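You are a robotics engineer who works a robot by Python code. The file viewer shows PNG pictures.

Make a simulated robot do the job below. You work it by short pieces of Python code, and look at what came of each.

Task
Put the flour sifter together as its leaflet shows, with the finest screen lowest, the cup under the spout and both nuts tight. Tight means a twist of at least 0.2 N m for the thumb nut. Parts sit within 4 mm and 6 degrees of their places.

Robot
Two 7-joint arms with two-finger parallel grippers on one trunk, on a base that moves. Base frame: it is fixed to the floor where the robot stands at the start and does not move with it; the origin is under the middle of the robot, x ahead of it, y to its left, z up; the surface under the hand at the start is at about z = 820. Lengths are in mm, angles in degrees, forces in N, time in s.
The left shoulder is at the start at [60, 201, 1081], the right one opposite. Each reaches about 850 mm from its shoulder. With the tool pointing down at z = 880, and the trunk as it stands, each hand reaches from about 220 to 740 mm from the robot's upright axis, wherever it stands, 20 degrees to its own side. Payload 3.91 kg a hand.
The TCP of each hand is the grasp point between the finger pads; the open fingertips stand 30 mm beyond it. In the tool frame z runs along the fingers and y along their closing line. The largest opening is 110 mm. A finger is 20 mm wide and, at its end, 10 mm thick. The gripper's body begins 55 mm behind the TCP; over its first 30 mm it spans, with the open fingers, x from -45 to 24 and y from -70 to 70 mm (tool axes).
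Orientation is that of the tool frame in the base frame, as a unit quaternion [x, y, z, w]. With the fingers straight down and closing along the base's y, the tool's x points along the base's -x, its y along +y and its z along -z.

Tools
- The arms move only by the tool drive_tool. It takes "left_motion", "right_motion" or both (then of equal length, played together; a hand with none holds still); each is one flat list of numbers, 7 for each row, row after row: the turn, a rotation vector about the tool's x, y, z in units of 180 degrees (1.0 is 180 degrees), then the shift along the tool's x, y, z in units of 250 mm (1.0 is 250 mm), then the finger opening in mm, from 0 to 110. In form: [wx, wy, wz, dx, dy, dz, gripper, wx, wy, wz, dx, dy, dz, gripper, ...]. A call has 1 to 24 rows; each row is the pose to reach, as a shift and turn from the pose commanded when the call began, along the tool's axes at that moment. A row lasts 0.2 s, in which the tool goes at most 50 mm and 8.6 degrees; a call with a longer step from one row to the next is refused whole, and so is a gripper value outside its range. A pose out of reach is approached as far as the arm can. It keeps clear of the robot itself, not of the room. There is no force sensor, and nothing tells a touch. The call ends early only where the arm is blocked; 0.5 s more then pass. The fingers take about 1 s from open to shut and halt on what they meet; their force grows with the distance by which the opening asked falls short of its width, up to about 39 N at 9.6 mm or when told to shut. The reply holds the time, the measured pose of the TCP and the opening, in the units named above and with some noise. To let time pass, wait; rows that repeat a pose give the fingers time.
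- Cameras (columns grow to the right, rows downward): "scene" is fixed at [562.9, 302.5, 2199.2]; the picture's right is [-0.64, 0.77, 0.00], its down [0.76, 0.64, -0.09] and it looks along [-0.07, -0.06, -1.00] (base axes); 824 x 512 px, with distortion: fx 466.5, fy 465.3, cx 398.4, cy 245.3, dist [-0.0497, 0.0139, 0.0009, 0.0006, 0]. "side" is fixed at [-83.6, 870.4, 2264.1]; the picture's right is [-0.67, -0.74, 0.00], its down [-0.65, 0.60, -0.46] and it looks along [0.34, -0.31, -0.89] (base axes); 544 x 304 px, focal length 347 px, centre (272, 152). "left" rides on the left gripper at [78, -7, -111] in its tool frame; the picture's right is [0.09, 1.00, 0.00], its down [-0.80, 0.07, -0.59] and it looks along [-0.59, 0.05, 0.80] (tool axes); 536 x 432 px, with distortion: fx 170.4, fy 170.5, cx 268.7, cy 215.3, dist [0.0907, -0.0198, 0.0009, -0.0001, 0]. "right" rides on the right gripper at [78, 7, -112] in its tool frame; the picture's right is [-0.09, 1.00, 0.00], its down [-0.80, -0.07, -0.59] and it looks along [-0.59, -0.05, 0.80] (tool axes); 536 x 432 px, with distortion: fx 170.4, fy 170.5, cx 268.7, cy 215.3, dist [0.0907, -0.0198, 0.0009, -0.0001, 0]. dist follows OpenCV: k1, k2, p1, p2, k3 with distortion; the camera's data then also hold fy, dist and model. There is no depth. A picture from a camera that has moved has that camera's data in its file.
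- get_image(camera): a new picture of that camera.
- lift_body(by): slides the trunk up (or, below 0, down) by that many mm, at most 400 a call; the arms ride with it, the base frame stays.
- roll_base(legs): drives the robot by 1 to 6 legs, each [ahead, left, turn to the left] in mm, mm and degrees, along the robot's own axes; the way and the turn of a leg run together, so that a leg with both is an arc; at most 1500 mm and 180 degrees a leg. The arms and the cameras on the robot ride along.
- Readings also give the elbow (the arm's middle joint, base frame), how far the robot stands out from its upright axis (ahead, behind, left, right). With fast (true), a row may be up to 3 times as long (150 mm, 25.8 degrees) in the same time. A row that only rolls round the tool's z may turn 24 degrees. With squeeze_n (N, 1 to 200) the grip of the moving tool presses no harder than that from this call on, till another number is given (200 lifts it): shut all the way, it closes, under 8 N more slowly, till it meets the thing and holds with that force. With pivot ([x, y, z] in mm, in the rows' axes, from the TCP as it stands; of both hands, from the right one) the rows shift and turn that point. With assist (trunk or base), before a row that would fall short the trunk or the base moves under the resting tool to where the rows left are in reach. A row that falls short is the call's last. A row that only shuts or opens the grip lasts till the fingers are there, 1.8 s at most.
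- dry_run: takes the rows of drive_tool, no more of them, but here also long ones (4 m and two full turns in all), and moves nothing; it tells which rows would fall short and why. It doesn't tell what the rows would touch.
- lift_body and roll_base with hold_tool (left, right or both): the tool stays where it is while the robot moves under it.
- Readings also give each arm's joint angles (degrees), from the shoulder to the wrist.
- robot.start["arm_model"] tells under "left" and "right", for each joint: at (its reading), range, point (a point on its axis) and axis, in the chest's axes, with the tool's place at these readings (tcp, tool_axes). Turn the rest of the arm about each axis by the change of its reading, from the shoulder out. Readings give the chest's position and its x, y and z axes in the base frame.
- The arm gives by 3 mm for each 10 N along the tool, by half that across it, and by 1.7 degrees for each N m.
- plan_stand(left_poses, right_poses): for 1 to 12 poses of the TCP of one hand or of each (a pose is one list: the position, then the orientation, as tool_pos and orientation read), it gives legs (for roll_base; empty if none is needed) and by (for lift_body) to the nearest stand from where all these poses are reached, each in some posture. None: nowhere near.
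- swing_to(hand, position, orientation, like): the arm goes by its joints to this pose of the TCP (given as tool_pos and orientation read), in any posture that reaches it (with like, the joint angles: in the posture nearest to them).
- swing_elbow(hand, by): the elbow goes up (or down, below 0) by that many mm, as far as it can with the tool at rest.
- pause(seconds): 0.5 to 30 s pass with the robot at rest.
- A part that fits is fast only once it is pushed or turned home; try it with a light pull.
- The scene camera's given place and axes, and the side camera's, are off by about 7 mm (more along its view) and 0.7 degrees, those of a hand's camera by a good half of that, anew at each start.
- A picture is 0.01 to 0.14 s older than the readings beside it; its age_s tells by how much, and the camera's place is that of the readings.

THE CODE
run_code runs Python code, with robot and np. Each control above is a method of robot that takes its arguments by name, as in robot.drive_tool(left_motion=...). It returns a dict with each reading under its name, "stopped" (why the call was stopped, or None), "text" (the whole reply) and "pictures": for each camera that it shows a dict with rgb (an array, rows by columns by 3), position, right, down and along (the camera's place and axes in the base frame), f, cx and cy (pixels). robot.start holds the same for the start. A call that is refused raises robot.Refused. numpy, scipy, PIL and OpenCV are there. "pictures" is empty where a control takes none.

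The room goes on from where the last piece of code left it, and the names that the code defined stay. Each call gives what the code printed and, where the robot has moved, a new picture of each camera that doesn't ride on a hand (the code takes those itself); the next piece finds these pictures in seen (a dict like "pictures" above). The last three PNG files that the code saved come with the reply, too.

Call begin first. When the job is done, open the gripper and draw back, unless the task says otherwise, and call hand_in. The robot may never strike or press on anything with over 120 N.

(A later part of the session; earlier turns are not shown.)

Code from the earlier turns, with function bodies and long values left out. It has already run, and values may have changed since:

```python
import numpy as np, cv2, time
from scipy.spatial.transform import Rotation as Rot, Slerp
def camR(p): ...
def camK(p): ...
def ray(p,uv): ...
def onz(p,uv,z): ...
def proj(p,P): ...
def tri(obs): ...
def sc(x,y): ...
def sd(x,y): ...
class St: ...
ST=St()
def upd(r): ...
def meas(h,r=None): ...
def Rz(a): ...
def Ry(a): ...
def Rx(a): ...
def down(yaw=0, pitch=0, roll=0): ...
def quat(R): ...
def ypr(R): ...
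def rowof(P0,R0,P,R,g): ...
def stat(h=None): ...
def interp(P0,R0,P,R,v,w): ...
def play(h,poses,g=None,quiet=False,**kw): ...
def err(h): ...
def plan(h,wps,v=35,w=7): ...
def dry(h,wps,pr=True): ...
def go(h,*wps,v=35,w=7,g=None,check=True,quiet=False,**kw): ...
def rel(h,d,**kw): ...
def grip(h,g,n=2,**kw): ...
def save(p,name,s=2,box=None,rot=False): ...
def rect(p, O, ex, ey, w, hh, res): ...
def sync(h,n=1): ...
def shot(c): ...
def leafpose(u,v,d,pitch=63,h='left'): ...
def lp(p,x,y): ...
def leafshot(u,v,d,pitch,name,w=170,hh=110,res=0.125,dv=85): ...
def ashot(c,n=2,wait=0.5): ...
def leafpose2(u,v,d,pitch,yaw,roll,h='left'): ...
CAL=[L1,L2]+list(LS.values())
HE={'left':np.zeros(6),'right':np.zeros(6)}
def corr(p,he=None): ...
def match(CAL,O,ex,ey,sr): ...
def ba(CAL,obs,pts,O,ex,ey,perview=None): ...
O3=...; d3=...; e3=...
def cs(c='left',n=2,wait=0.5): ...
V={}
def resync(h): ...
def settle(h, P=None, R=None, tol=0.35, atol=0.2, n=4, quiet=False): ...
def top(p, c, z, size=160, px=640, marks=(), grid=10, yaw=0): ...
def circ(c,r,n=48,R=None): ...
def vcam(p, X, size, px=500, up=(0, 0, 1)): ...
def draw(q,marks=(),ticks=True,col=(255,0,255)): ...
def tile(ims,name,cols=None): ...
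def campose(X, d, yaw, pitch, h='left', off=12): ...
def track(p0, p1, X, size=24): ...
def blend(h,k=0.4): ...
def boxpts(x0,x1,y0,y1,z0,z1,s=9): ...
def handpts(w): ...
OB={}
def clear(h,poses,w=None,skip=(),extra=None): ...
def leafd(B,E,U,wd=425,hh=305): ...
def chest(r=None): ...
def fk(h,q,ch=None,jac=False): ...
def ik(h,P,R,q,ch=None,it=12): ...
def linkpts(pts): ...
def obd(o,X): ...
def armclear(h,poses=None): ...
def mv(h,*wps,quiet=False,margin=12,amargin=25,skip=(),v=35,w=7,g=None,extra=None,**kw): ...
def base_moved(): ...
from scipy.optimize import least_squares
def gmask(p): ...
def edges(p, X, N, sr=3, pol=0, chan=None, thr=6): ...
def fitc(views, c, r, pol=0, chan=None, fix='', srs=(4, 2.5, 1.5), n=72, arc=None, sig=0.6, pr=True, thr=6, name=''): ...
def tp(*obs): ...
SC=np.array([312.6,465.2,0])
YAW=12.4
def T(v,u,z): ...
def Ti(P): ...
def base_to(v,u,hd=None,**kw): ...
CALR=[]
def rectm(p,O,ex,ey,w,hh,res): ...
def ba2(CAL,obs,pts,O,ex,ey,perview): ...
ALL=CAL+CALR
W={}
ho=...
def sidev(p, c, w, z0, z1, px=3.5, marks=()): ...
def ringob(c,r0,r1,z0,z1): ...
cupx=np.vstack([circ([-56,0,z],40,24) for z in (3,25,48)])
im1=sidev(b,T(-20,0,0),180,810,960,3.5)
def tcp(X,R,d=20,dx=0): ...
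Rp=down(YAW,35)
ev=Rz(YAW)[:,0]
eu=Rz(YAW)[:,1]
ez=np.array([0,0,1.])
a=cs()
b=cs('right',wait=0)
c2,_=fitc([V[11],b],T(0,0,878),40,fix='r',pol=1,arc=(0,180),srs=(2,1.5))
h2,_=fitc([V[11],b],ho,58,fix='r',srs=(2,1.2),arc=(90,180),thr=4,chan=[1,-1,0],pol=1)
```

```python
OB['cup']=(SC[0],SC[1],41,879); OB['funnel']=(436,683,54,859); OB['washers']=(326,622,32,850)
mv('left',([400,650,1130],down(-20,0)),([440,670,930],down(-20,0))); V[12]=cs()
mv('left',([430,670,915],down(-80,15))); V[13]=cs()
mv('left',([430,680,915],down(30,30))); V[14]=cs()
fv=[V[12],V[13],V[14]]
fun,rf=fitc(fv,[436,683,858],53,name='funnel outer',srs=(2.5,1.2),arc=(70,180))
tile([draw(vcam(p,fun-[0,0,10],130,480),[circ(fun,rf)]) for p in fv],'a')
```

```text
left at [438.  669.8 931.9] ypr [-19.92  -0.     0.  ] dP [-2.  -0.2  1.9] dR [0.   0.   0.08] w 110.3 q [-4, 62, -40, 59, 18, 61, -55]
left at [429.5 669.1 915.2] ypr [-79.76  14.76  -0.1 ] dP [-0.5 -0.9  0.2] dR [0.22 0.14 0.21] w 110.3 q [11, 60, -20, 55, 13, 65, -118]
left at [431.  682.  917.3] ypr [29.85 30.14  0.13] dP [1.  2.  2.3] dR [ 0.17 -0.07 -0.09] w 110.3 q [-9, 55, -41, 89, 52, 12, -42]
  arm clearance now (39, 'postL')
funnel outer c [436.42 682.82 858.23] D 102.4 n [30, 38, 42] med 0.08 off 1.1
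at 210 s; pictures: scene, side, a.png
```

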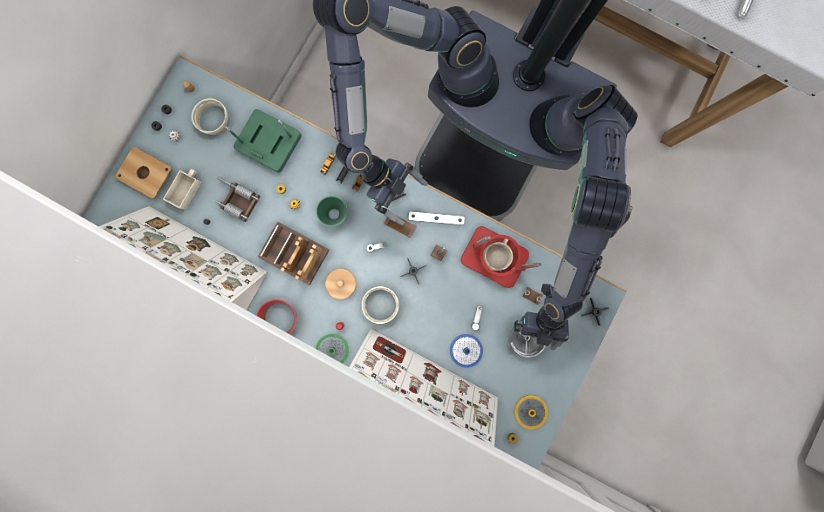

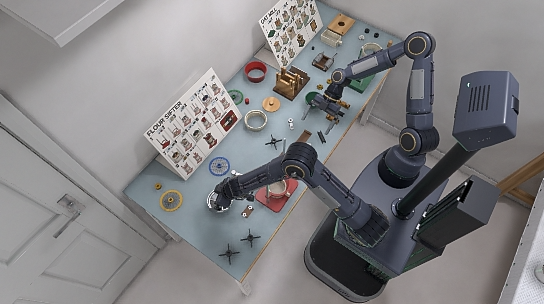

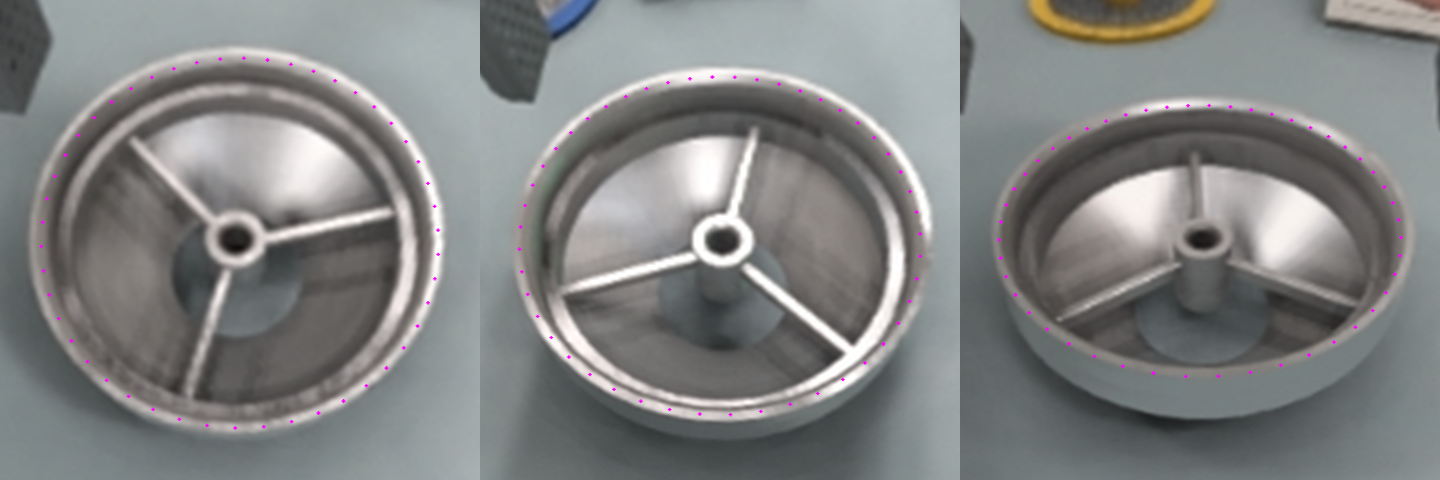

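```python
fo,r_=fitc(fv,fun,53.7,name='outer',srs=(1.2,1),arc=(70,180),pol=1)
fitc(fv,fun,50.7,name='inner',srs=(1.2,1),arc=(0,180),pol=-1)
le,rl=fitc(fv[:2],fun-[0,0,9],46,name='ledge inner',srs=(2,1),pol=-1)
hb,rhb=fitc(fv,fun-[0,0,8],7.5,name='hub outer',srs=(2.5,1.2),pol=1,n=36,arc=(60,180))
hb2,rhb2=fitc(fv,hb,4,name='hub bore',srs=(1.5,1),pol=-1,n=36)
tile([draw(vcam(p,fun-[0,0,10],130,480),[circ(fo,r_),circ(le,rl),circ(hb,rhb,16)]) for p in fv],'a')
print(onz(vcam(V[12],fun-[0,0,10],130,480),[(133,141),(393,211),(188,398)],845)-hb)
```

```text
outer c [436.28 682.8  860.16] D 105.8 n [44, 37, 37] med 0.07 off 1.0
inner c [436.39 683.14 858.89] D 101.6 n [67, 67, 42] med 0.07 off 1.1
ledge inner c [435.53 684.04 851.54] D 88.0 n [69, 50] med 0.05 off 0.3
hub outer c [436.33 682.97 849.06] D 16.3 n [24, 23, 12] med 0.07 off 0.9
hub bore c [436.42 683.04 848.92] D 9.6 n [36, 36, 33] med 0.08 off 0.9
[[ 35.06  27.03  -4.06]
 [  5.12 -43.83  -4.06]
 [-40.31  17.51  -4.06]]
at 210 s; pictures: a.png
```

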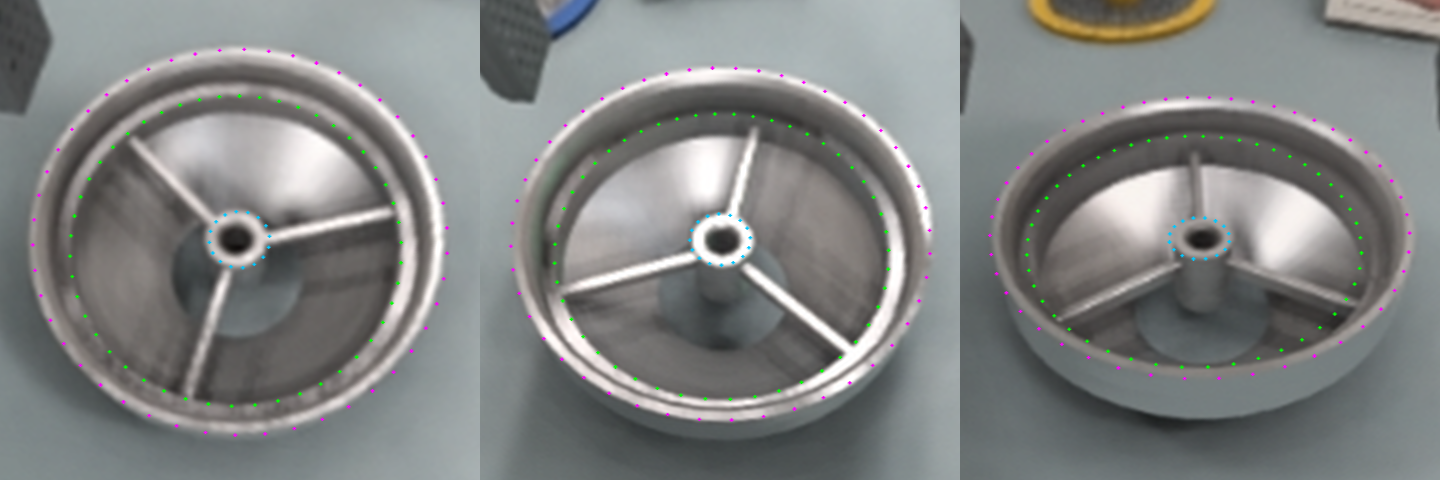

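```python
mv('left',([420,660,960],down(-43,0)))
ims=[]; FG={}
for h in ('left','right'):
    for g in (10,):
        grip(h,g,n=1,quiet=True); p=cs(h); P,R=p['tool']; FG[h]=p
        # rectify on the fingers' near face (tool x=+10)
        O=P+R@np.array([10,30,-10]); a=rect(p,O,-R[:,1],R[:,2],60-1e-6,50-1e-6,0.1).copy()
        for y in (-15,-5,0,5,15): cv2.line(a,(300+y*10,0),(300+y*10,499),(255,0,255),1)
        cv2.line(a,(0,400),(599,400),(255,0,255),1); ims.append(a); print(h,p['width'])
grip('right',110,n=1,quiet=True)
tile(ims,'a')
```

```text
left at [420.3 658.7 958. ] ypr [-43.07  -0.17  -0.19] dP [ 0.3 -1.3 -2. ] dR [-0.02  0.26 -0.07] w 110.3 q [-8, 57, -42, 66, 17, 60, -79]
left 10.0
right 9.7
at 219 s; pictures: scene, side, a.png
```

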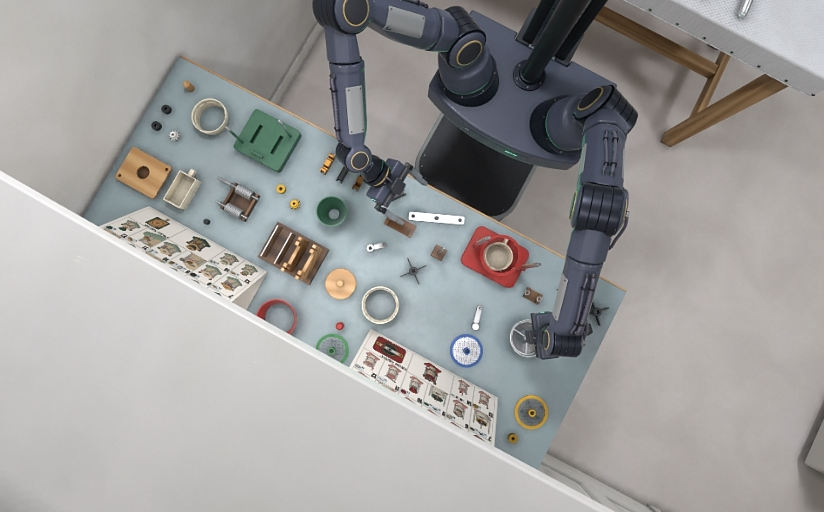

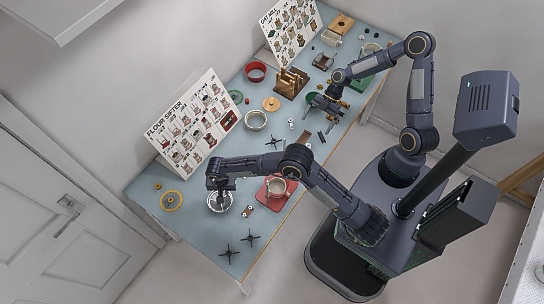

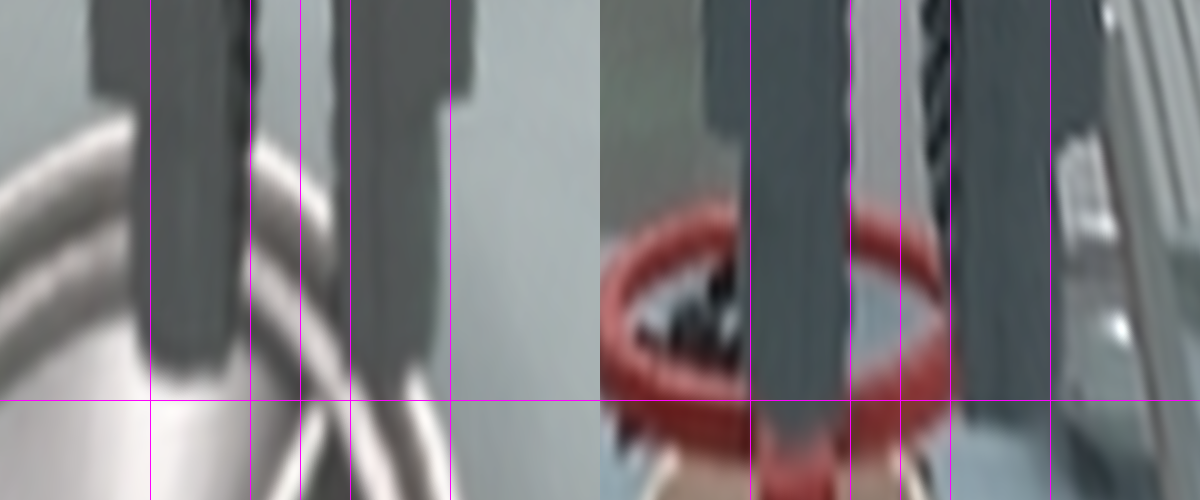

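```python
CT={}
for h,L in (('left',CAL[11:]+list(V.values())+[FG['left']]),('right',CALR+list(W.values())+[FG['right']])):
    ts=[];Rs=[]
    for p in L:
        p=p.get('raw',p); P,R=p['tool']; ts.append(R.T@(np.array(p['position'])-P)); Rs.append(camR(p)@R)
    ts=np.array(ts); print(h,np.median(ts,0),ts.std(0),ts[-1]); Rm=Rot.from_matrix(Rs).mean()
    print(np.degrees((Rot.from_matrix(Rs)*Rm.inv()).as_rotvec()).std(0))
    CT[h]=(np.median(ts,0),Rm.as_matrix())
def fingerplot(p,w=None,x=10):
    P,R=p['tool']; w=p['width']; ims=[]
    for s in (1,-1):
        O=P+R@np.array([x,s*(w/2+5)+15,-10]); a=rect(p,O,-R[:,1],R[:,2],30-1e-6,50-1e-6,0.1).copy()
        for y in (-5,5): cv2.line(a,(150+y*10,0),(150+y*10,499),(255,0,255),1)
        cv2.line(a,(0,400),(299,400),(255,0,255),1); ims.append(a)
    return np.hstack(ims)
tile([fingerplot(V[0]),fingerplot(corr(CALR[0]))],'a')
```

```text
left [  77.47   -6.74 -110.68] [0.93 1.07 0.72] [  77.16   -4.88 -110.75]
[0.07 0.09 0.09]
right [  79.32    6.29 -111.72] [1.09 0.75 0.74] [  79.58    5.75 -111.37]
[0.05 0.11 0.1 ]
at 219 s; pictures: a.png
```

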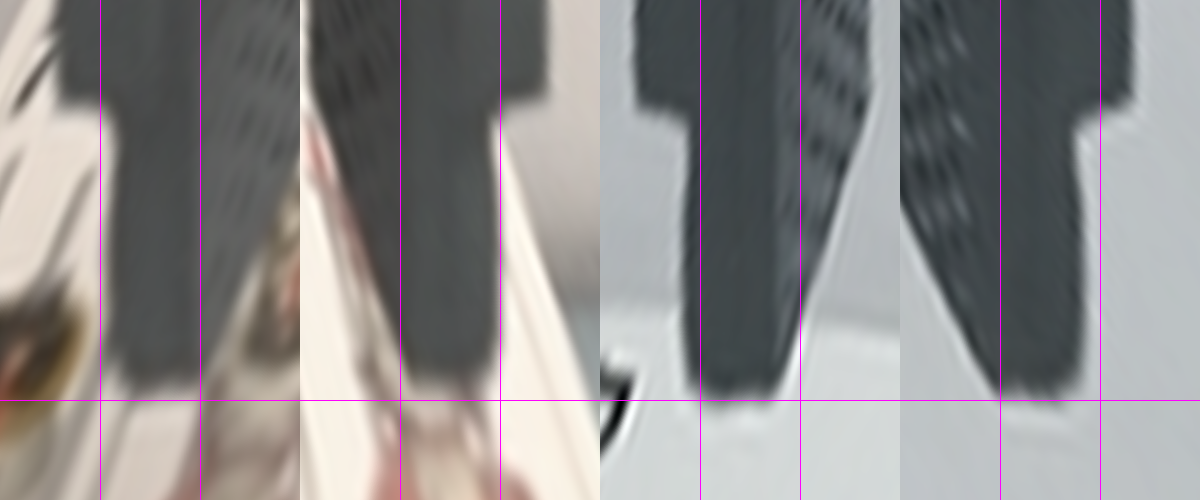

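```python
CT['left']=(np.array([77.6,-6.9,-110.8]),CT['left'][1]); CT['right']=(np.array([78.4,6.6,-111.8]),CT['right'][1])
FO={'left':np.zeros(3),'right':np.zeros(3)}
def corr(p,he=None,fuse=0.5):
    if 'raw' in p: p=p['raw']
    h=p.get('hand','left'); he=HE[h] if he is None else he
    t,Rc=CT[h]; R=camR(p); Rt=R.T@Rc; Pt=np.array(p['position'])-Rt@t
    Pm,Rm=p['tool']
    if np.linalg.norm(Pm-Pt)<5:
        Pt=Pt+fuse*(Pm-Pt); Rt=Rot.from_rotvec(0.35*Rot.from_matrix(Rm@Rt.T).as_rotvec()).as_matrix()@Rt
    R=Rc@Rt.T; q={k:v for k,v in p.items() if k!='gm'}; q['raw']=p
    q['position']=Pt+Rt@t+R.T@he[:3]
    q['right'],q['down'],q['along']=Rot.from_rotvec(np.radians(he[3:6])).as_matrix().T@R
    q['tool']=(Pt+Rt@FO[h],Rt)
    return q
for sr in (7,):
    obs,pts=match(ALL,O3,e3,d3,sr)
    x,X,pv=ba2(ALL,obs,pts,O3,e3,d3,[.5,.5,.5,.05,.05,.05]); HE['left']=x[:6].copy(); HE['right']=x[6:12].copy()
print(pv.std(0))
tile([np.hstack([fingerplot(corr(V[0])),fingerplot(corr(CALR[0]))]),np.hstack([fingerplot(corr(FG['left'])),fingerplot(corr(FG['right']))])],'a',1)
```

```text
rms 0.062425546239619815 he [-0.49 -0.56 -3.34  0.08 -0.32 -0.24] [ 5.86 -3.97 -0.42  0.28 -0.32  0.23] sd [0.2  0.36 0.42 0.02 0.03 0.03 0.23 0.39 0.48 0.03 0.03 0.04] pl [-1.03  0.01  0.03]
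[0.56 0.36 0.57 0.04 0.04 0.03]
at 219 s; pictures: a.png
```

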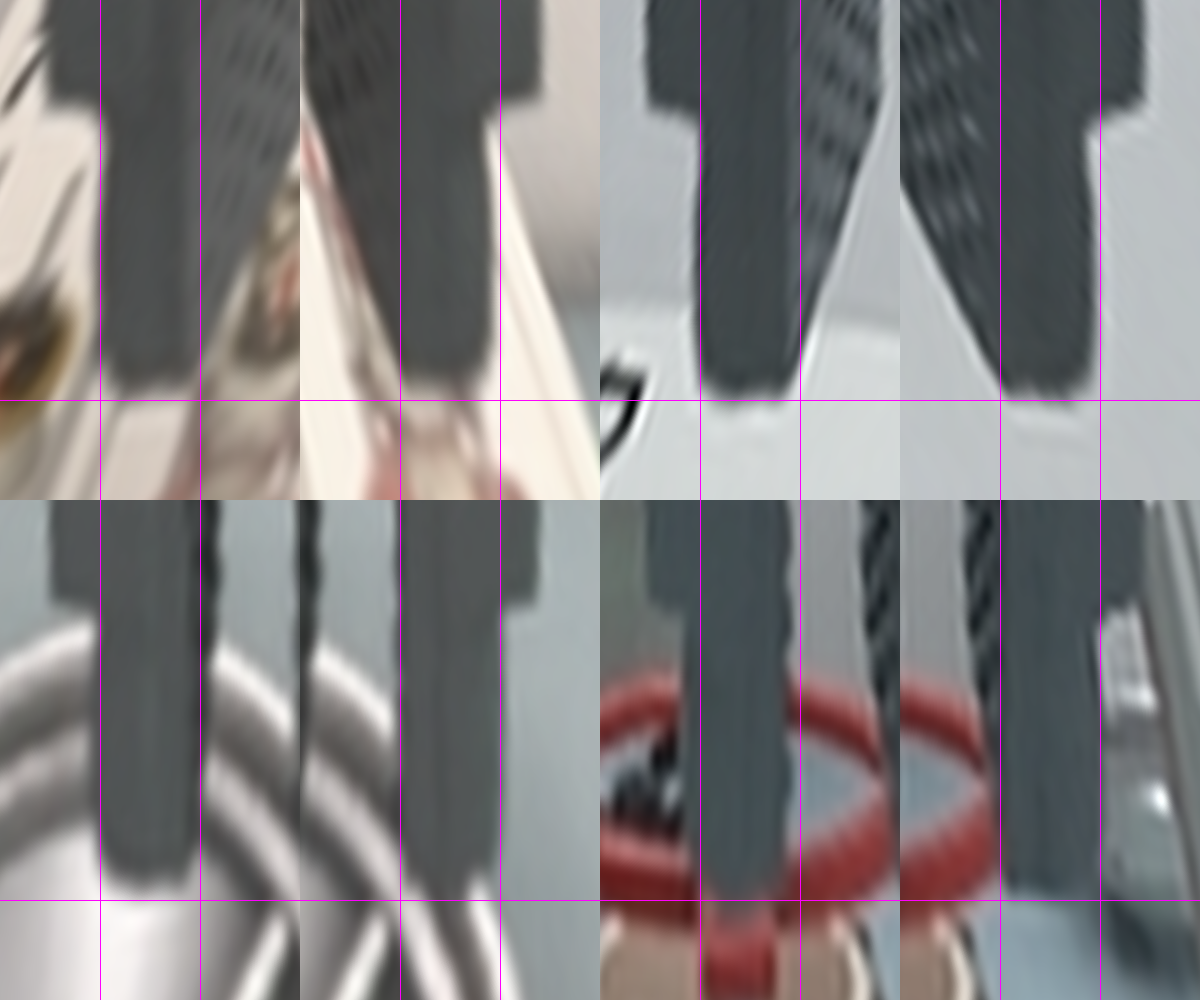

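```python
FO={'left':np.array([0,.3,0]),'right':np.array([0,.6,0])}
V={k:corr(v) for k,v in V.items()}; W={k:corr(v) for k,v in W.items()}
fv=[V[12],V[13],V[14]]
fun,_=fitc(fv,[436.3,683,859],50.7,name='inner',srs=(1.2,1),pol=-1)
fo,_=fitc(fv,fun,53.3,name='outer',srs=(1.2,1),arc=(70,180),pol=1)
def intool(p,X): P,R=p['tool']; return (np.array(X,float)-P)@R
def pol(r,a): return np.array([r*np.cos(np.radians(a)),r*np.sin(np.radians(a)),0])
Rf=down(-43.1)
mv('left',([*(fun+pol(51.8,226.9))[:2],900],Rf),g=24,skip=('funnel',))
a=cs()
c2,_=fitc([a],fun,50.8,fix='zr',srs=(2,1),pol=-1); print('in tool',intool(a,c2))
tile([draw(vcam(a,fun+pol(25,226),130,600),[circ(c2,50.8)])],'a')
```

```text
inner c [436.21 682.83 859.79] D 101.7 n [69, 66, 43] med 0.07 off 1.4
outer c [435.72 682.84 861.47] D 105.7 n [44, 37, 35] med 0.06 off 0.5
left at [398.4 645.2 900.4] ypr [-42.96   0.04  -0.11] dP [-2.42  0.19  0.4 ] dR [-0.11  0.04  0.14] w 23.7 q [-7, 60, -41, 74, 20, 50, -82]
 c [435.88 683.4  859.79] D 101.6 n [51] med 0.09 off 0.5
in tool [-1.6  52.05 40.07]
at 221 s; pictures: scene, side, a.png
```

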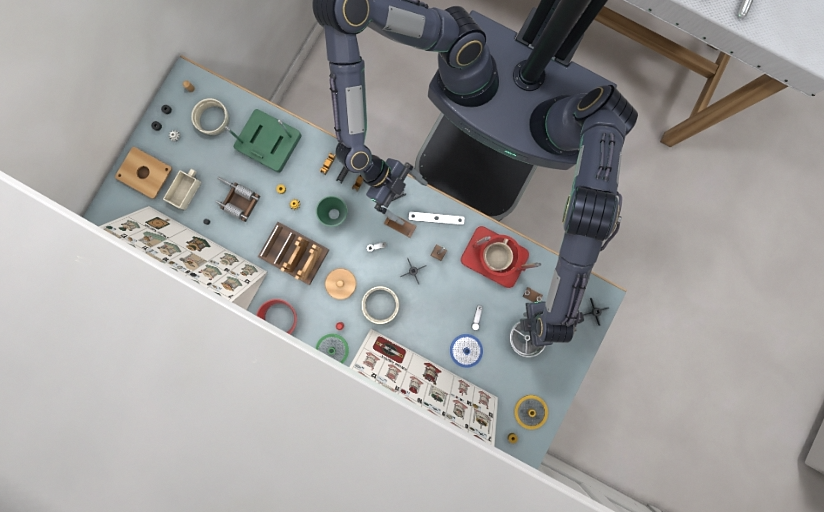

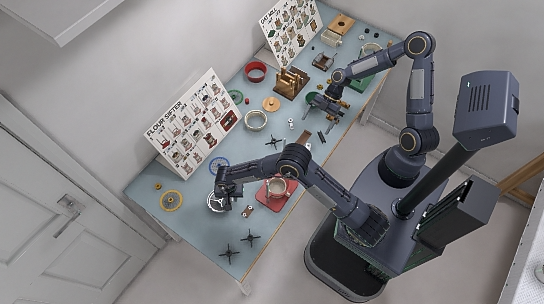

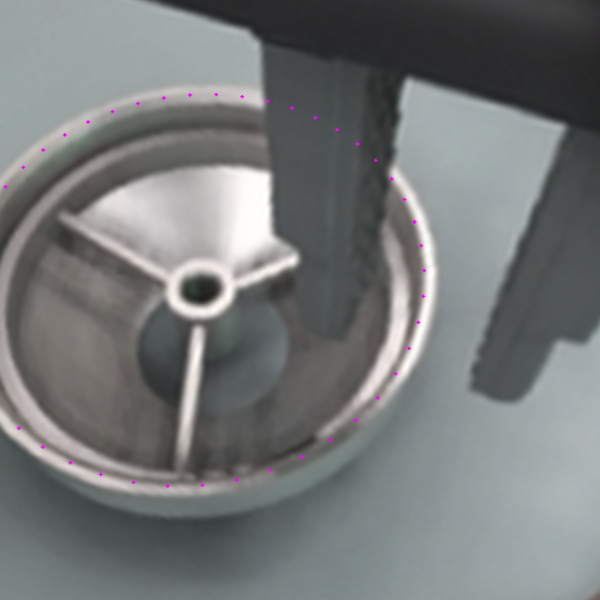

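```python
lib9=r'''
def tiltR(t): return Rot.from_rotvec([np.radians(t[0]),np.radians(t[1]),0]).as_matrix()
def fitb(views,c,model,tilt=(0,0),srs=(2.5,1.5,1),sig=0.5,zs=50,ts=30,pr=True,name='',n=60):
    # body of coaxial circles; model: list of dict(r,dz,pol,arc,chan); returns centre, tilt (deg about base x,y)
    x=np.r_[c,tilt,np.zeros(3*len(views))].astype(float); x0=x.copy()
    for sr in srs:
        E=[]
        for k,p in enumerate(views):
            for m in model:
                nn=int(min(n,max(20,m['r']*3))); t=np.linspace(0,2*np.pi,nn,endpoint=False); U=np.c_[np.cos(t),np.sin(t),0*t]
                L=U*m['r']+[0,0,m.get('dz',0)]; R=tiltR(x[3:5])
                e=edges(p,x[:3]+x[5+3*k:8+3*k]+L@R.T,U@R.T,sr,m.get('pol',0),m.get('chan'),m.get('thr',6))
                arc=m.get('arc',(0,180)); d=np.array(p['position'])-x[:3]
                a=np.degrees(np.abs((t[e[3]]-np.arctan2(d[1],d[0])+np.pi)%(2*np.pi)-np.pi)); kk=(a>=arc[0])&(a<=arc[1])
                if 'ok' in m: kk&=m['ok'](p,x[:3]+L[e[3]]@R.T)
                if kk.any(): E.append((k,L[e[3]][kk],e[0][kk],e[1][kk],e[2][kk]))
        def f(x,pri=True):
            R=tiltR(x[3:5]); o=np.concatenate([((proj(views[k],x[:3]+x[5+3*k:8+3*k]+L@R.T)-u)*nv).sum(1)*w for k,L,u,nv,w in E])
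            if not pri: return o
            return np.r_[o,x[5:]/sig*0.3,(x[2]-x0[2])/zs*.3,(x[3:5]-x0[3:5])/ts*.3]
        def rho(z):
            o=np.array([z,np.ones_like(z),0*z]); m=len(z)-3*len(views)-3; zz=z[:m]
            o[0,:m]=np.log1p(zz);o[1,:m]=1/(1+zz);o[2,:m]=-1/(1+zz)**2; return o
        x=least_squares(f,x,loss=rho,f_scale=0.12*sr+.1).x
    if pr: print(name,'c',x[:3],'tilt',x[3:5],'n',sum(len(e[1]) for e in E),'med %.2f'%np.median(np.abs(f(x,False))))
    return x[:3],x[3:5]
def bodyc(c,t,model,n=40): return np.vstack([c+circ([0,0,m.get('dz',0)],m['r'],int(min(n,max(12,m['r']*1.5))))@tiltR(t).T for m in model])
def intool(p,X): P,R=p['tool']; return (np.array(X,float)-P)@R
def pol(r,a): return np.array([r*np.cos(np.radians(a)),r*np.sin(np.radians(a)),0])
def relt(h,d,**kw): return go(h,ST.cmd[h][0]+ST.cmd[h][1]@np.array(d,float),**kw)
'''
open('lib9.py','w').write(lib9); exec(lib9)
MF=[dict(r=50.8,pol=-1),dict(r=53.2,pol=1,arc=(70,180)),dict(r=8.1,dz=-10,pol=1,arc=(60,180)),dict(r=4.7,dz=-10,pol=-1)]
relt('left',[-1.4,0.4,17.5],v=5)
a0=cs(); c0,t0=fitb([a0],fun,MF); print(intool(a0,c0))
grip('left',0,n=1)
a1=cs(); c1,t1=fitb([a1],fun,MF); print(intool(a1,c1))
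rel('left',[0,0,12],v=3)
a2=cs(); c2,t2=fitb([a2],fun+[0,0,12],MF,srs=(4,2.5,1.5,1)); print(intool(a2,c2))
tile([draw(vcam(p,c,130,450),[bodyc(c,t,MF)]) for p,c,t in((a0,c0,t0),(a1,c1,t1),(a2,c2,t2))],'a')
```

```text
left at [401.5 644.7 882.3] ypr [-42.96   0.04  -0.11] dP [ 0.36  0.29 -0.36] dR [-0.06  0.03  0.08] w 23.7 q [-6, 62, -40, 72, 20, 48, -81]
 c [435.81 683.04 860.16] tilt [0.25 0.06] n 93 med 0.14
[ 0.82 51.02 22.18]
left at [401.1 643.2 882.4] ypr [-42.96   0.06   0.15] dP [-0.04 -1.21 -0.26] dR [ 0.11 -0.17  0.08] w 4.2 q [-6, 62, -40, 73, 20, 48, -81]
 c [435.23 681.33 860.78] tilt [2.17 0.3 ] n 73 med 0.16
[ 0.55 50.05 22.36]
left at [401.5 644.7 893.7] ypr [-43.07   0.02  -0.36] dP [ 0.36  0.29 -0.96] dR [-0.24  0.22 -0.03] w 3.8 q [-7, 61, -40, 72, 20, 50, -81]
 c [435.9  681.97 869.13] tilt [1.26 2.31] n 76 med 0.19
[ 0.57 50.16 23.96]
at 225 s; pictures: scene, side, a.png
```

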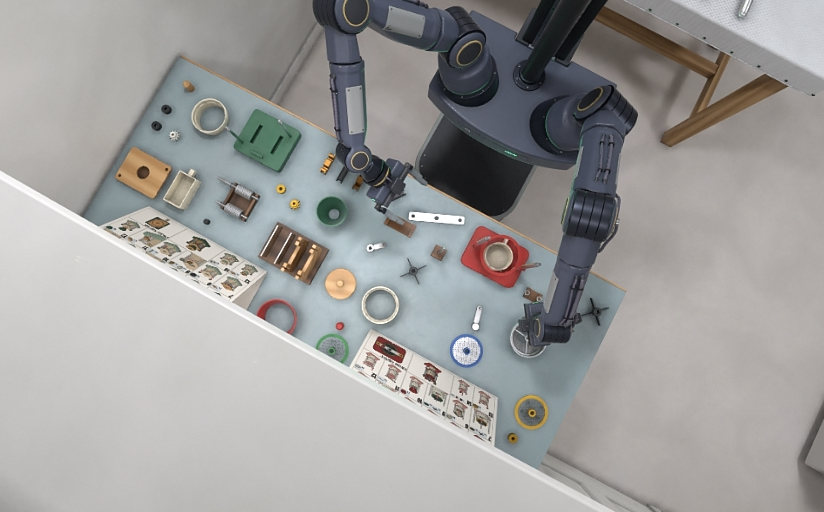

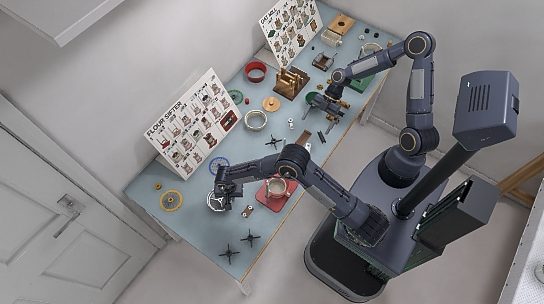

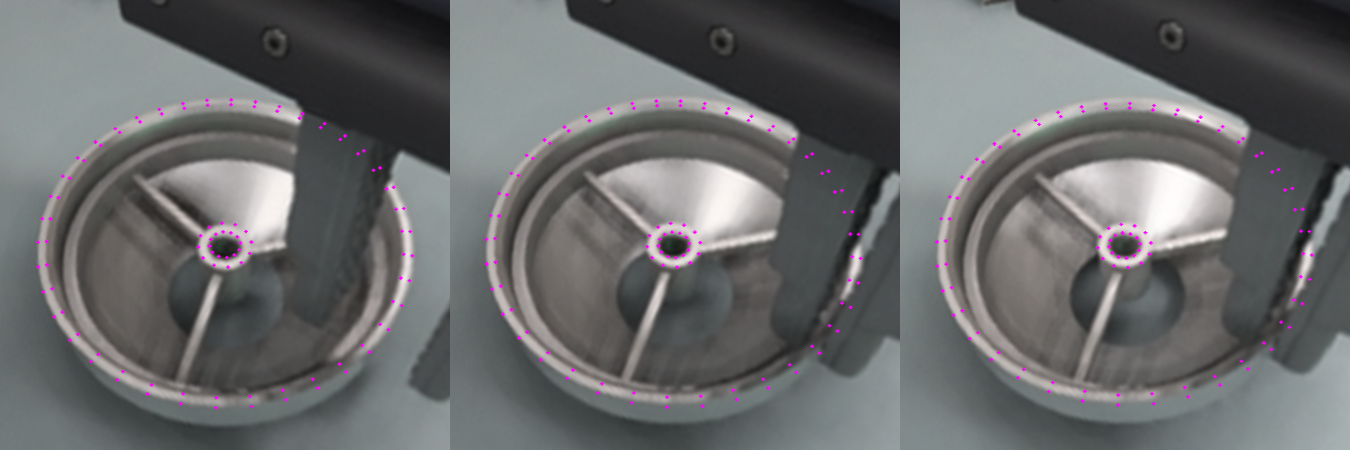

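```python
del OB['funnel']
off=np.array([0.6,50.2,23.8])
funx=np.vstack([circ(off+[0,0,z],r,24) for z,r in((0,53.5),(16,53.5),(24,49),(40,20))])
Rs=down(-67.6)
def hold(X,R,off): return (np.array(X,float)-R@off,R)
mv('left',[*ST.cmd['left'][0][:2],1145],v=20,extra=funx,margin=5)
mv('left',hold(T(0,0,1121),Rs,off),v=20,w=5,extra=funx)
mv('left',hold(T(0,0,975),Rs,off),v=15,extra=funx,margin=6)
a=cs(); b=cs('right',wait=0)
c,t=fitb([a,b],T(0,0,975),MF,srs=(3,2,1)); print(Ti(c),intool(a,c))
tile([draw(vcam(a,T(0,0,950),170,600),[bodyc(c,t,MF),circ(T(0,0,911),50.3)]),sidev(b,SC,170,850,1020,600/170,marks=[bodyc(c,t,MF)])],'a')
```

```text
left at [ 401.6  643.9 1144. ] ypr [-43.07   0.02  -0.36] dP [ 0.46 -0.51 -1.  ] dR [-0.24  0.22 -0.03] w 3.8 q [-18, 42, -47, 59, 11, 82, -75]
left at [ 265.9  445.1 1142.4] ypr [-67.82  -0.06   0.1 ] dP [-0.52 -0.42 -2.4 ] dR [ 0.1  -0.06 -0.23] w 3.8 q [-59, 18, -49, 105, -7, 67, -66]
left at [267.6 444.9 999.4] ypr [-67.82  -0.06   0.1 ] dP [ 1.18 -0.62  0.6 ] dR [ 0.1  -0.06 -0.23] w 3.8 q [-44, 34, -43, 116, 4, 40, -76]
 c [314.42 464.89 975.24] tilt [-0.55  1.63] n 144 med 0.18
[  1.71  -0.7  975.24] [ 0.34 50.46 24.26]
at 236 s; pictures: scene, side, a.png
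```

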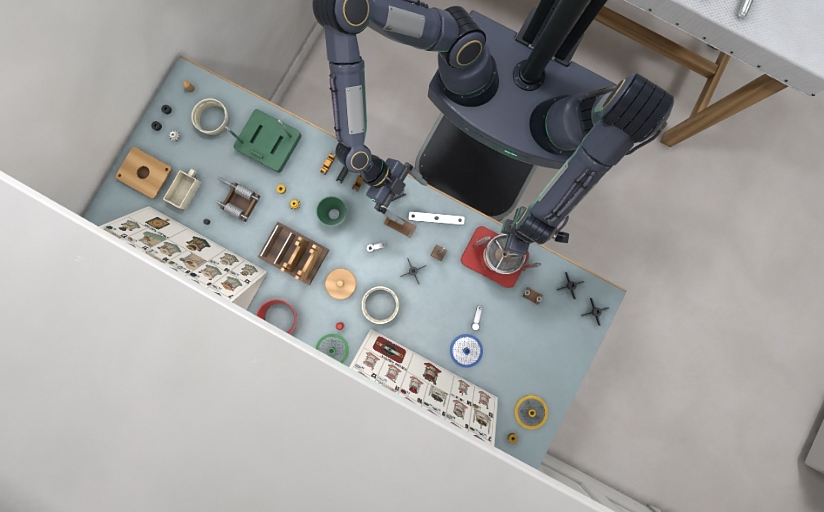

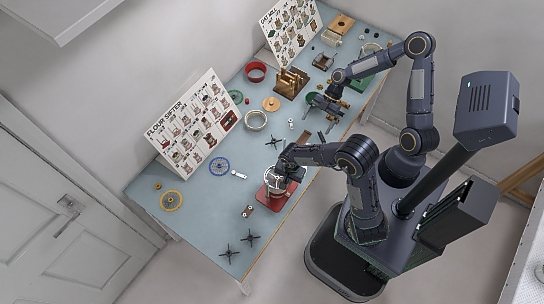

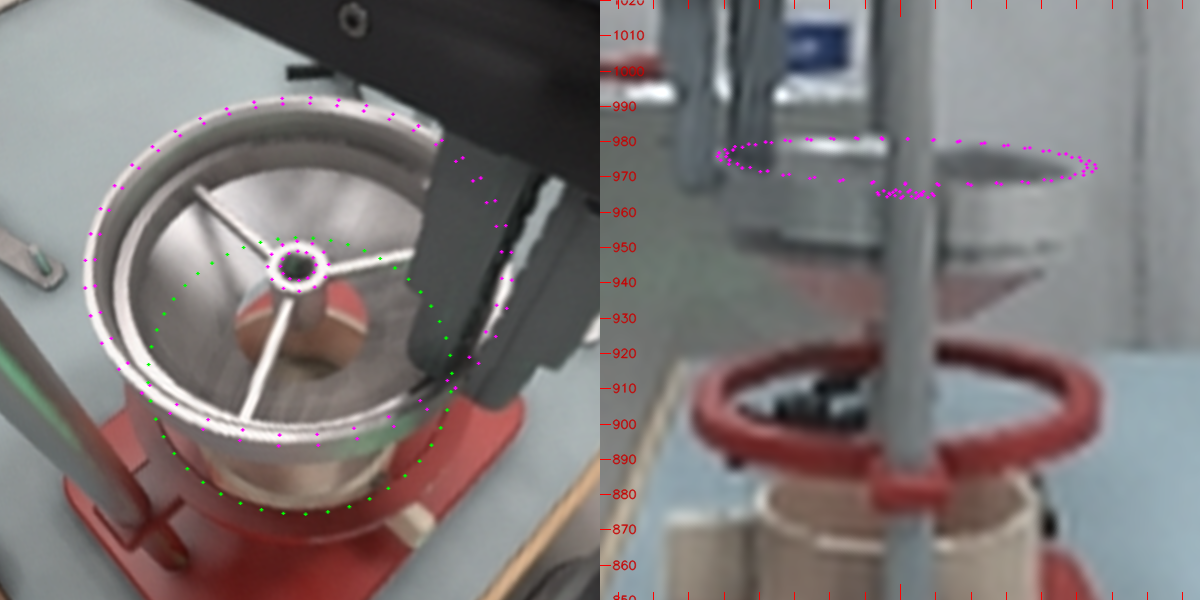

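```python
def adjust(h,c,t,target,**kw):
    # rigidly move the hand so that the held body (centre c, tilt t) becomes level with its centre at target
    P,R=ST.cmd[h]; Q=tiltR(t).T
    return go(h,(np.array(target,float)+Q@(P-c),Q@R),**kw)
adjust('left',c+ev*0.7,t,T(0,0,941),v=6)
a=cs(); b=cs('right',wait=0)
c,t=fitb([a,b],T(0,0,941),MF,srs=(3,2,1)); print(Ti(c),intool(a,c))
hb_,_=fitc([b],T(0,0,911),58,fix='zr',srs=(2,1.2),arc=(60,130),thr=4,chan=[1,-1,0],pol=1); print(Ti(hb_))
tile([draw(vcam(a,T(0,0,930),150,600),[bodyc(c,t,MF),circ(T(0,0,911),58)]),sidev(b,SC,150,850,1000,4,marks=[bodyc(c,t,MF)])],'a')
```

```text
left at [264.2 445.9 964.2] ypr [-67.42   0.32   2.  ] dP [0.47 0.69 0.98] dR [-0.12 -0.31  0.27] w 3.8 q [-40, 38, -40, 120, 5, 30, -77]
 c [312.14 466.65 941.74] tilt [ 0.   -0.48] n 157 med 0.18
[ -0.14   1.51 941.74] [ 0.36 50.56 24.2 ]
 c [311.94 462.25 911.  ] D 116.0 n [22] med 0.19 off 0.3
[ -1.28  -2.74 911.  ]
at 239 s; pictures: scene, side, a.png
```

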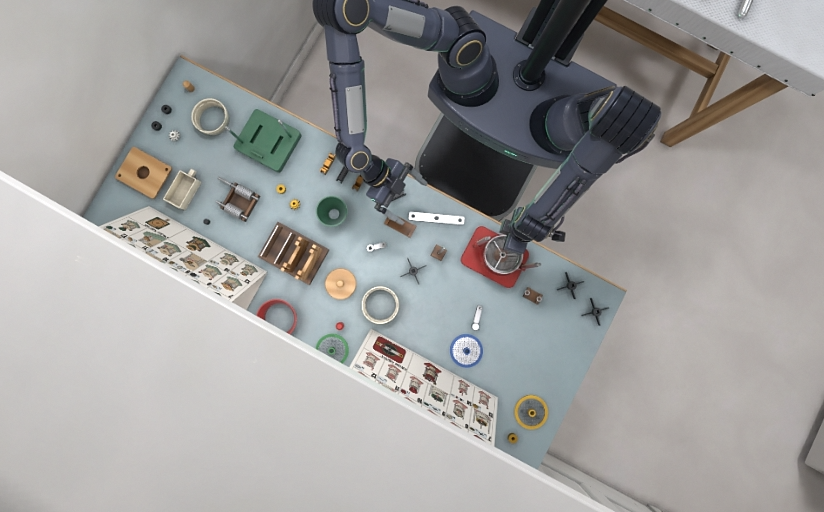

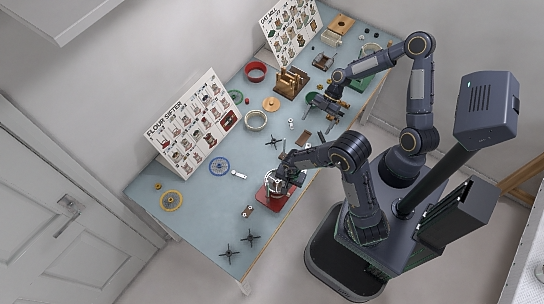

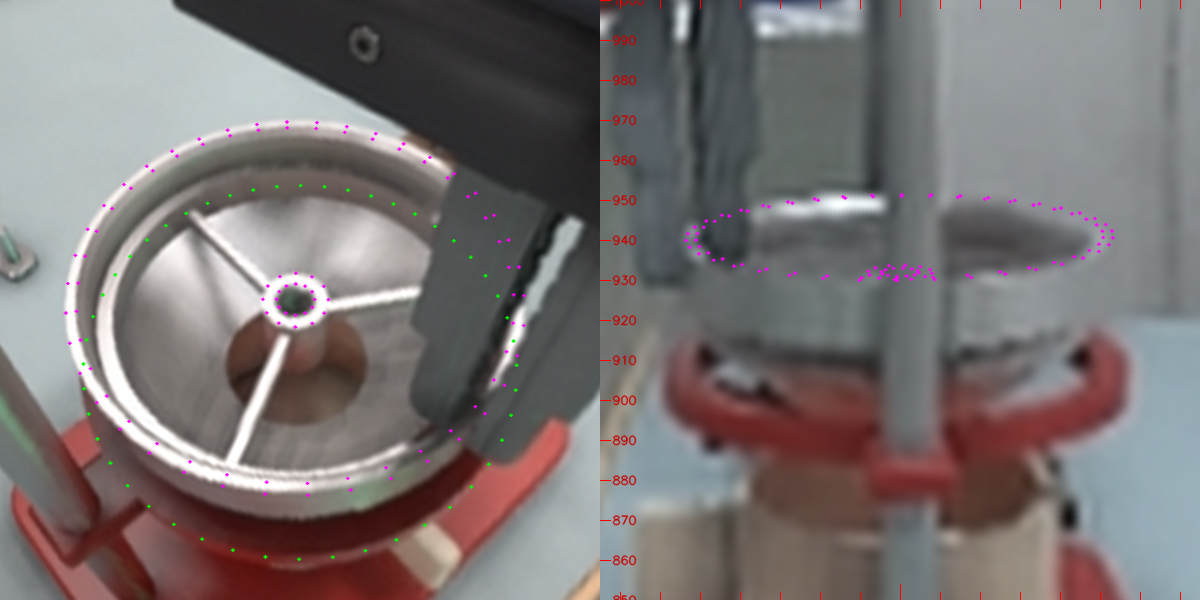

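```python
rel('left',-0.7*ev-1.2*eu,quiet=True)
rel('left',[0,0,-10],v=2.5)
a=cs(); b=cs('right',wait=0)
c,t=fitb([a,b],T(0,0,931),MF,srs=(3,2,1)); print(Ti(c),intool(a,c))
rel('left',[0,0,-4],v=2)
a=cs(); b=cs('right',wait=0)
c,t=fitb([a,b],T(0,0,928),MF,srs=(3,2,1)); print(Ti(c),intool(a,c))
tile([draw(vcam(a,T(0,0,930),150,600),[]),sidev(b,SC,150,850,1000,4)],'a')
```

```text
left at [263.3 444.2 954.3] ypr [-67.41   0.16   2.03] dP [-0.    0.31  1.08] dR [ 0.03 -0.28  0.28] w 3.8 q [-39, 39, -38, 120, 6, 28, -78]
 c [311.78 465.1  931.52] tilt [ 0.06 -0.46] n 153 med 0.17
[ -0.83   0.08 931.52] [ 0.31 50.49 24.36]
left at [264.7 444.5 948.8] ypr [-67.42   0.29   1.84] dP [ 1.4   0.61 -0.42] dR [-0.16 -0.15  0.27] w 3.8 q [-38, 40, -38, 120, 6, 28, -78]
 c [312.03 465.32 927.06] tilt [-0.12 -0.09] n 151 med 0.16
[ -0.53   0.24 927.06] [ 0.47 50.35 23.77]
at 243 s; pictures: scene, side, a.png
```

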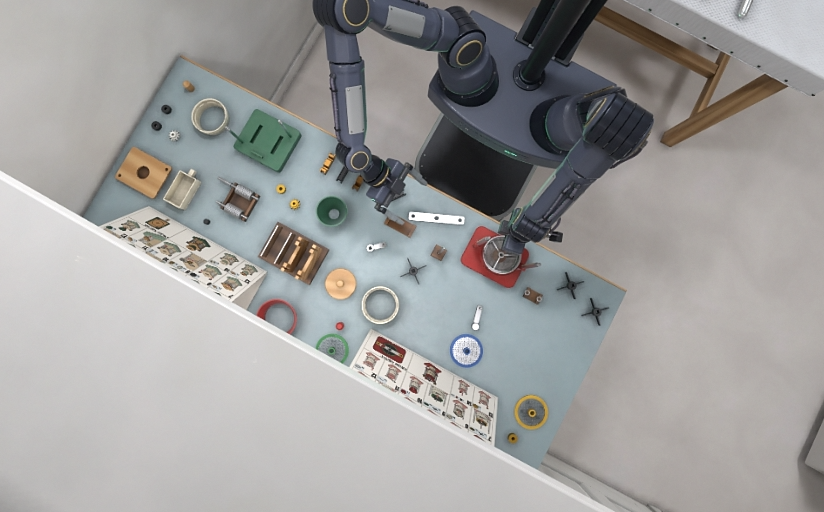

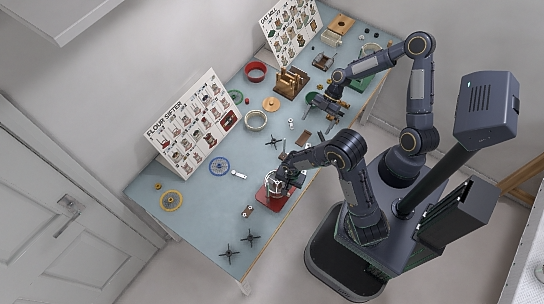

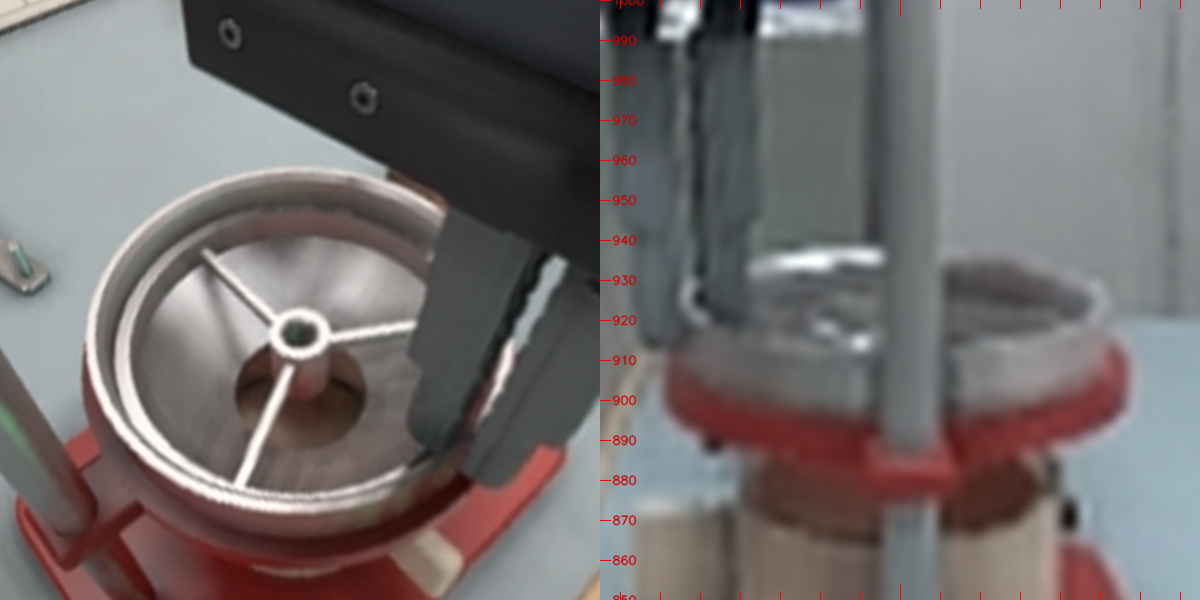

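```python
rel('left',[0,0,-0.7],quiet=True)
grip('left',16,n=2)
mv('left',ST.cmd['left'][0]+[0,0,25],v=8,margin=4)
V[15]=cs(); b=cs('right',wait=0)
mv('left',[*ST.cmd['left'][0][:2],1120],margin=6,v=25)
mv('left',(T(40,0,1115),down(YAW)),g=110); V[16]=cs()
c,t=fitb([V[15],V[16],b],T(0,0,927),MF,srs=(2,1.5,1)); print(Ti(c)); funS=c
hub,_=fitc([V[15],V[16]],c-[0,0,10],8.1,pol=1,n=36,arc=(60,180),srs=(1.5,1)); print(Ti(hub))
tile([top(V[16],SC,927,180,600),sidev(b,SC,150,850,1000,4)],'a')
```

```text
left at [264.5 444.4 948.5] ypr [-67.41   0.19   1.78] dP [ 1.2   0.51 -0.02] dR [-0.09 -0.06  0.28] w 15.7 q [-38, 40, -38, 120, 6, 28, -78]
left at [265.  445.  973.9] ypr [-67.41   0.19   1.78] dP [1.7  1.11 0.38] dR [-0.09 -0.06  0.28] w 15.7 q [-41, 36, -40, 119, 4, 32, -76]
left at [ 265.3  443.9 1118.9] ypr [-67.41   0.19   1.78] dP [ 1.32 -0.43 -1.1 ] dR [-0.05 -0.04  0.17] w 15.7 q [-60, 19, -51, 109, -6, 61, -66]
left at [ 350.7  474.  1113.8] ypr [12.4 -0.   0. ] dP [-0.97  0.21 -1.2 ] dR [0. 0. 0.] w 110.0 q [-52, 41, -64, 90, 17, 68, -10]
 c [312.52 464.49 926.44] tilt [ 0.08 -0.47] n 306 med 0.16
[ -0.23  -0.68 926.44]
 c [312.81 464.38 915.93] D 16.5 n [24, 24] med 0.07 off 0.3
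[  0.03  -0.85 915.93]
at 252 s; pictures: scene, side, a.png
```

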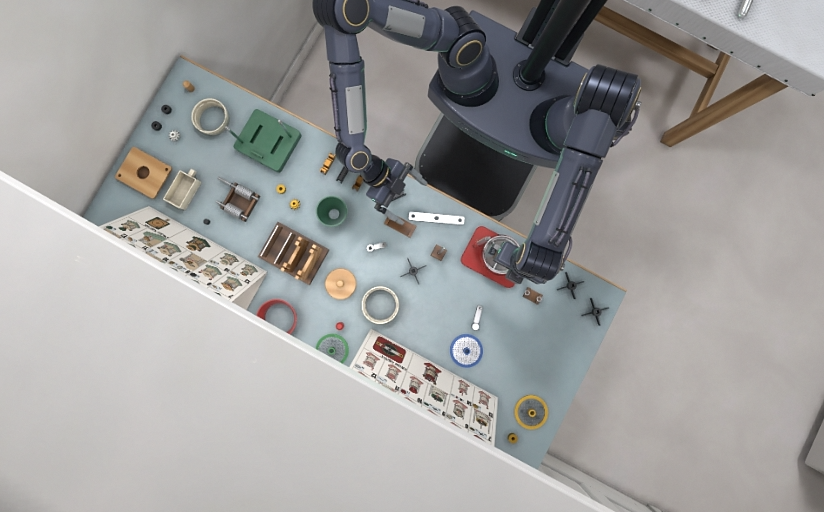

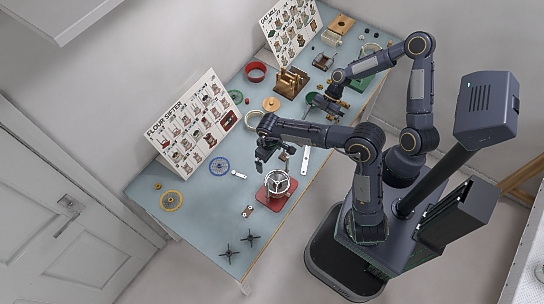

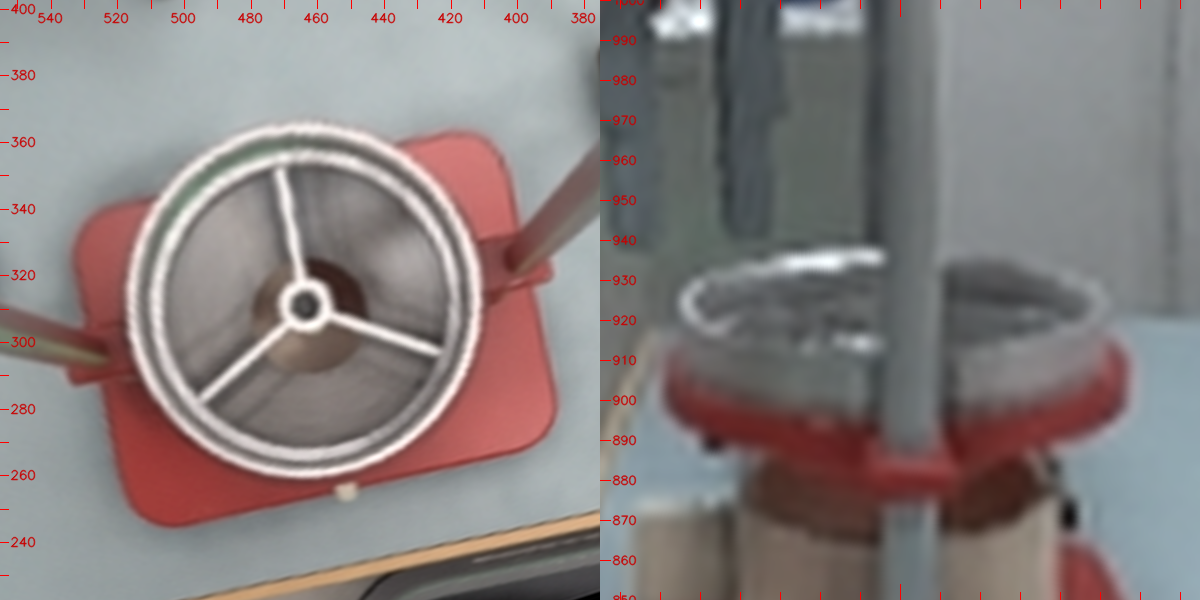

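```python
OB['funnel']=(SC[0],SC[1],54,927)
mv('right',(T(40,-330,1010),down(100,50)))
mv('left',([420,400,1115],down(YAW)),([470,335,1050],down(0,0))); V[17]=cs()
mv('left',([435,330,1045],down(0,0))); V[18]=cs(); W[5]=cs('right',wait=0)
tile([top(V[17],[410,327],983,40,450),top(V[18],[410,327],983,40,450),sidev(W[5],[410,327],45,960,1005,10),sidev(W[5],[410,327],45,820,865,10),top(V[17],[410,327],838,60,450),sidev(V[18],[410,327],45,960,1005,10)],'a',3)
```

```text
right at [ 422.5  149.4 1009.5] ypr [99.97 49.96 -0.08] dP [-0.03 -2.09 -0.5 ] dR [-0.03 -0.06 -0.09] w 110.0 q [35, 42, 30, 96, 13, 51, -108]
left at [ 468.8  335.7 1050.8] ypr [-0.23  0.11  0.11] dP [-1.2  0.7  0.8] dR [ 0.11 -0.11 -0.23] w 110.0 q [-45, 64, -49, 63, 25, 72, -5]
left at [ 435.2  330.5 1044.1] ypr [-0.23 -0.    0.11] dP [ 0.2  0.5 -0.9] dR [ 0.11 -0.   -0.23] w 110.0 q [-50, 61, -51, 73, 26, 67, -6]
at 259 s; pictures: scene, side, a.png
```

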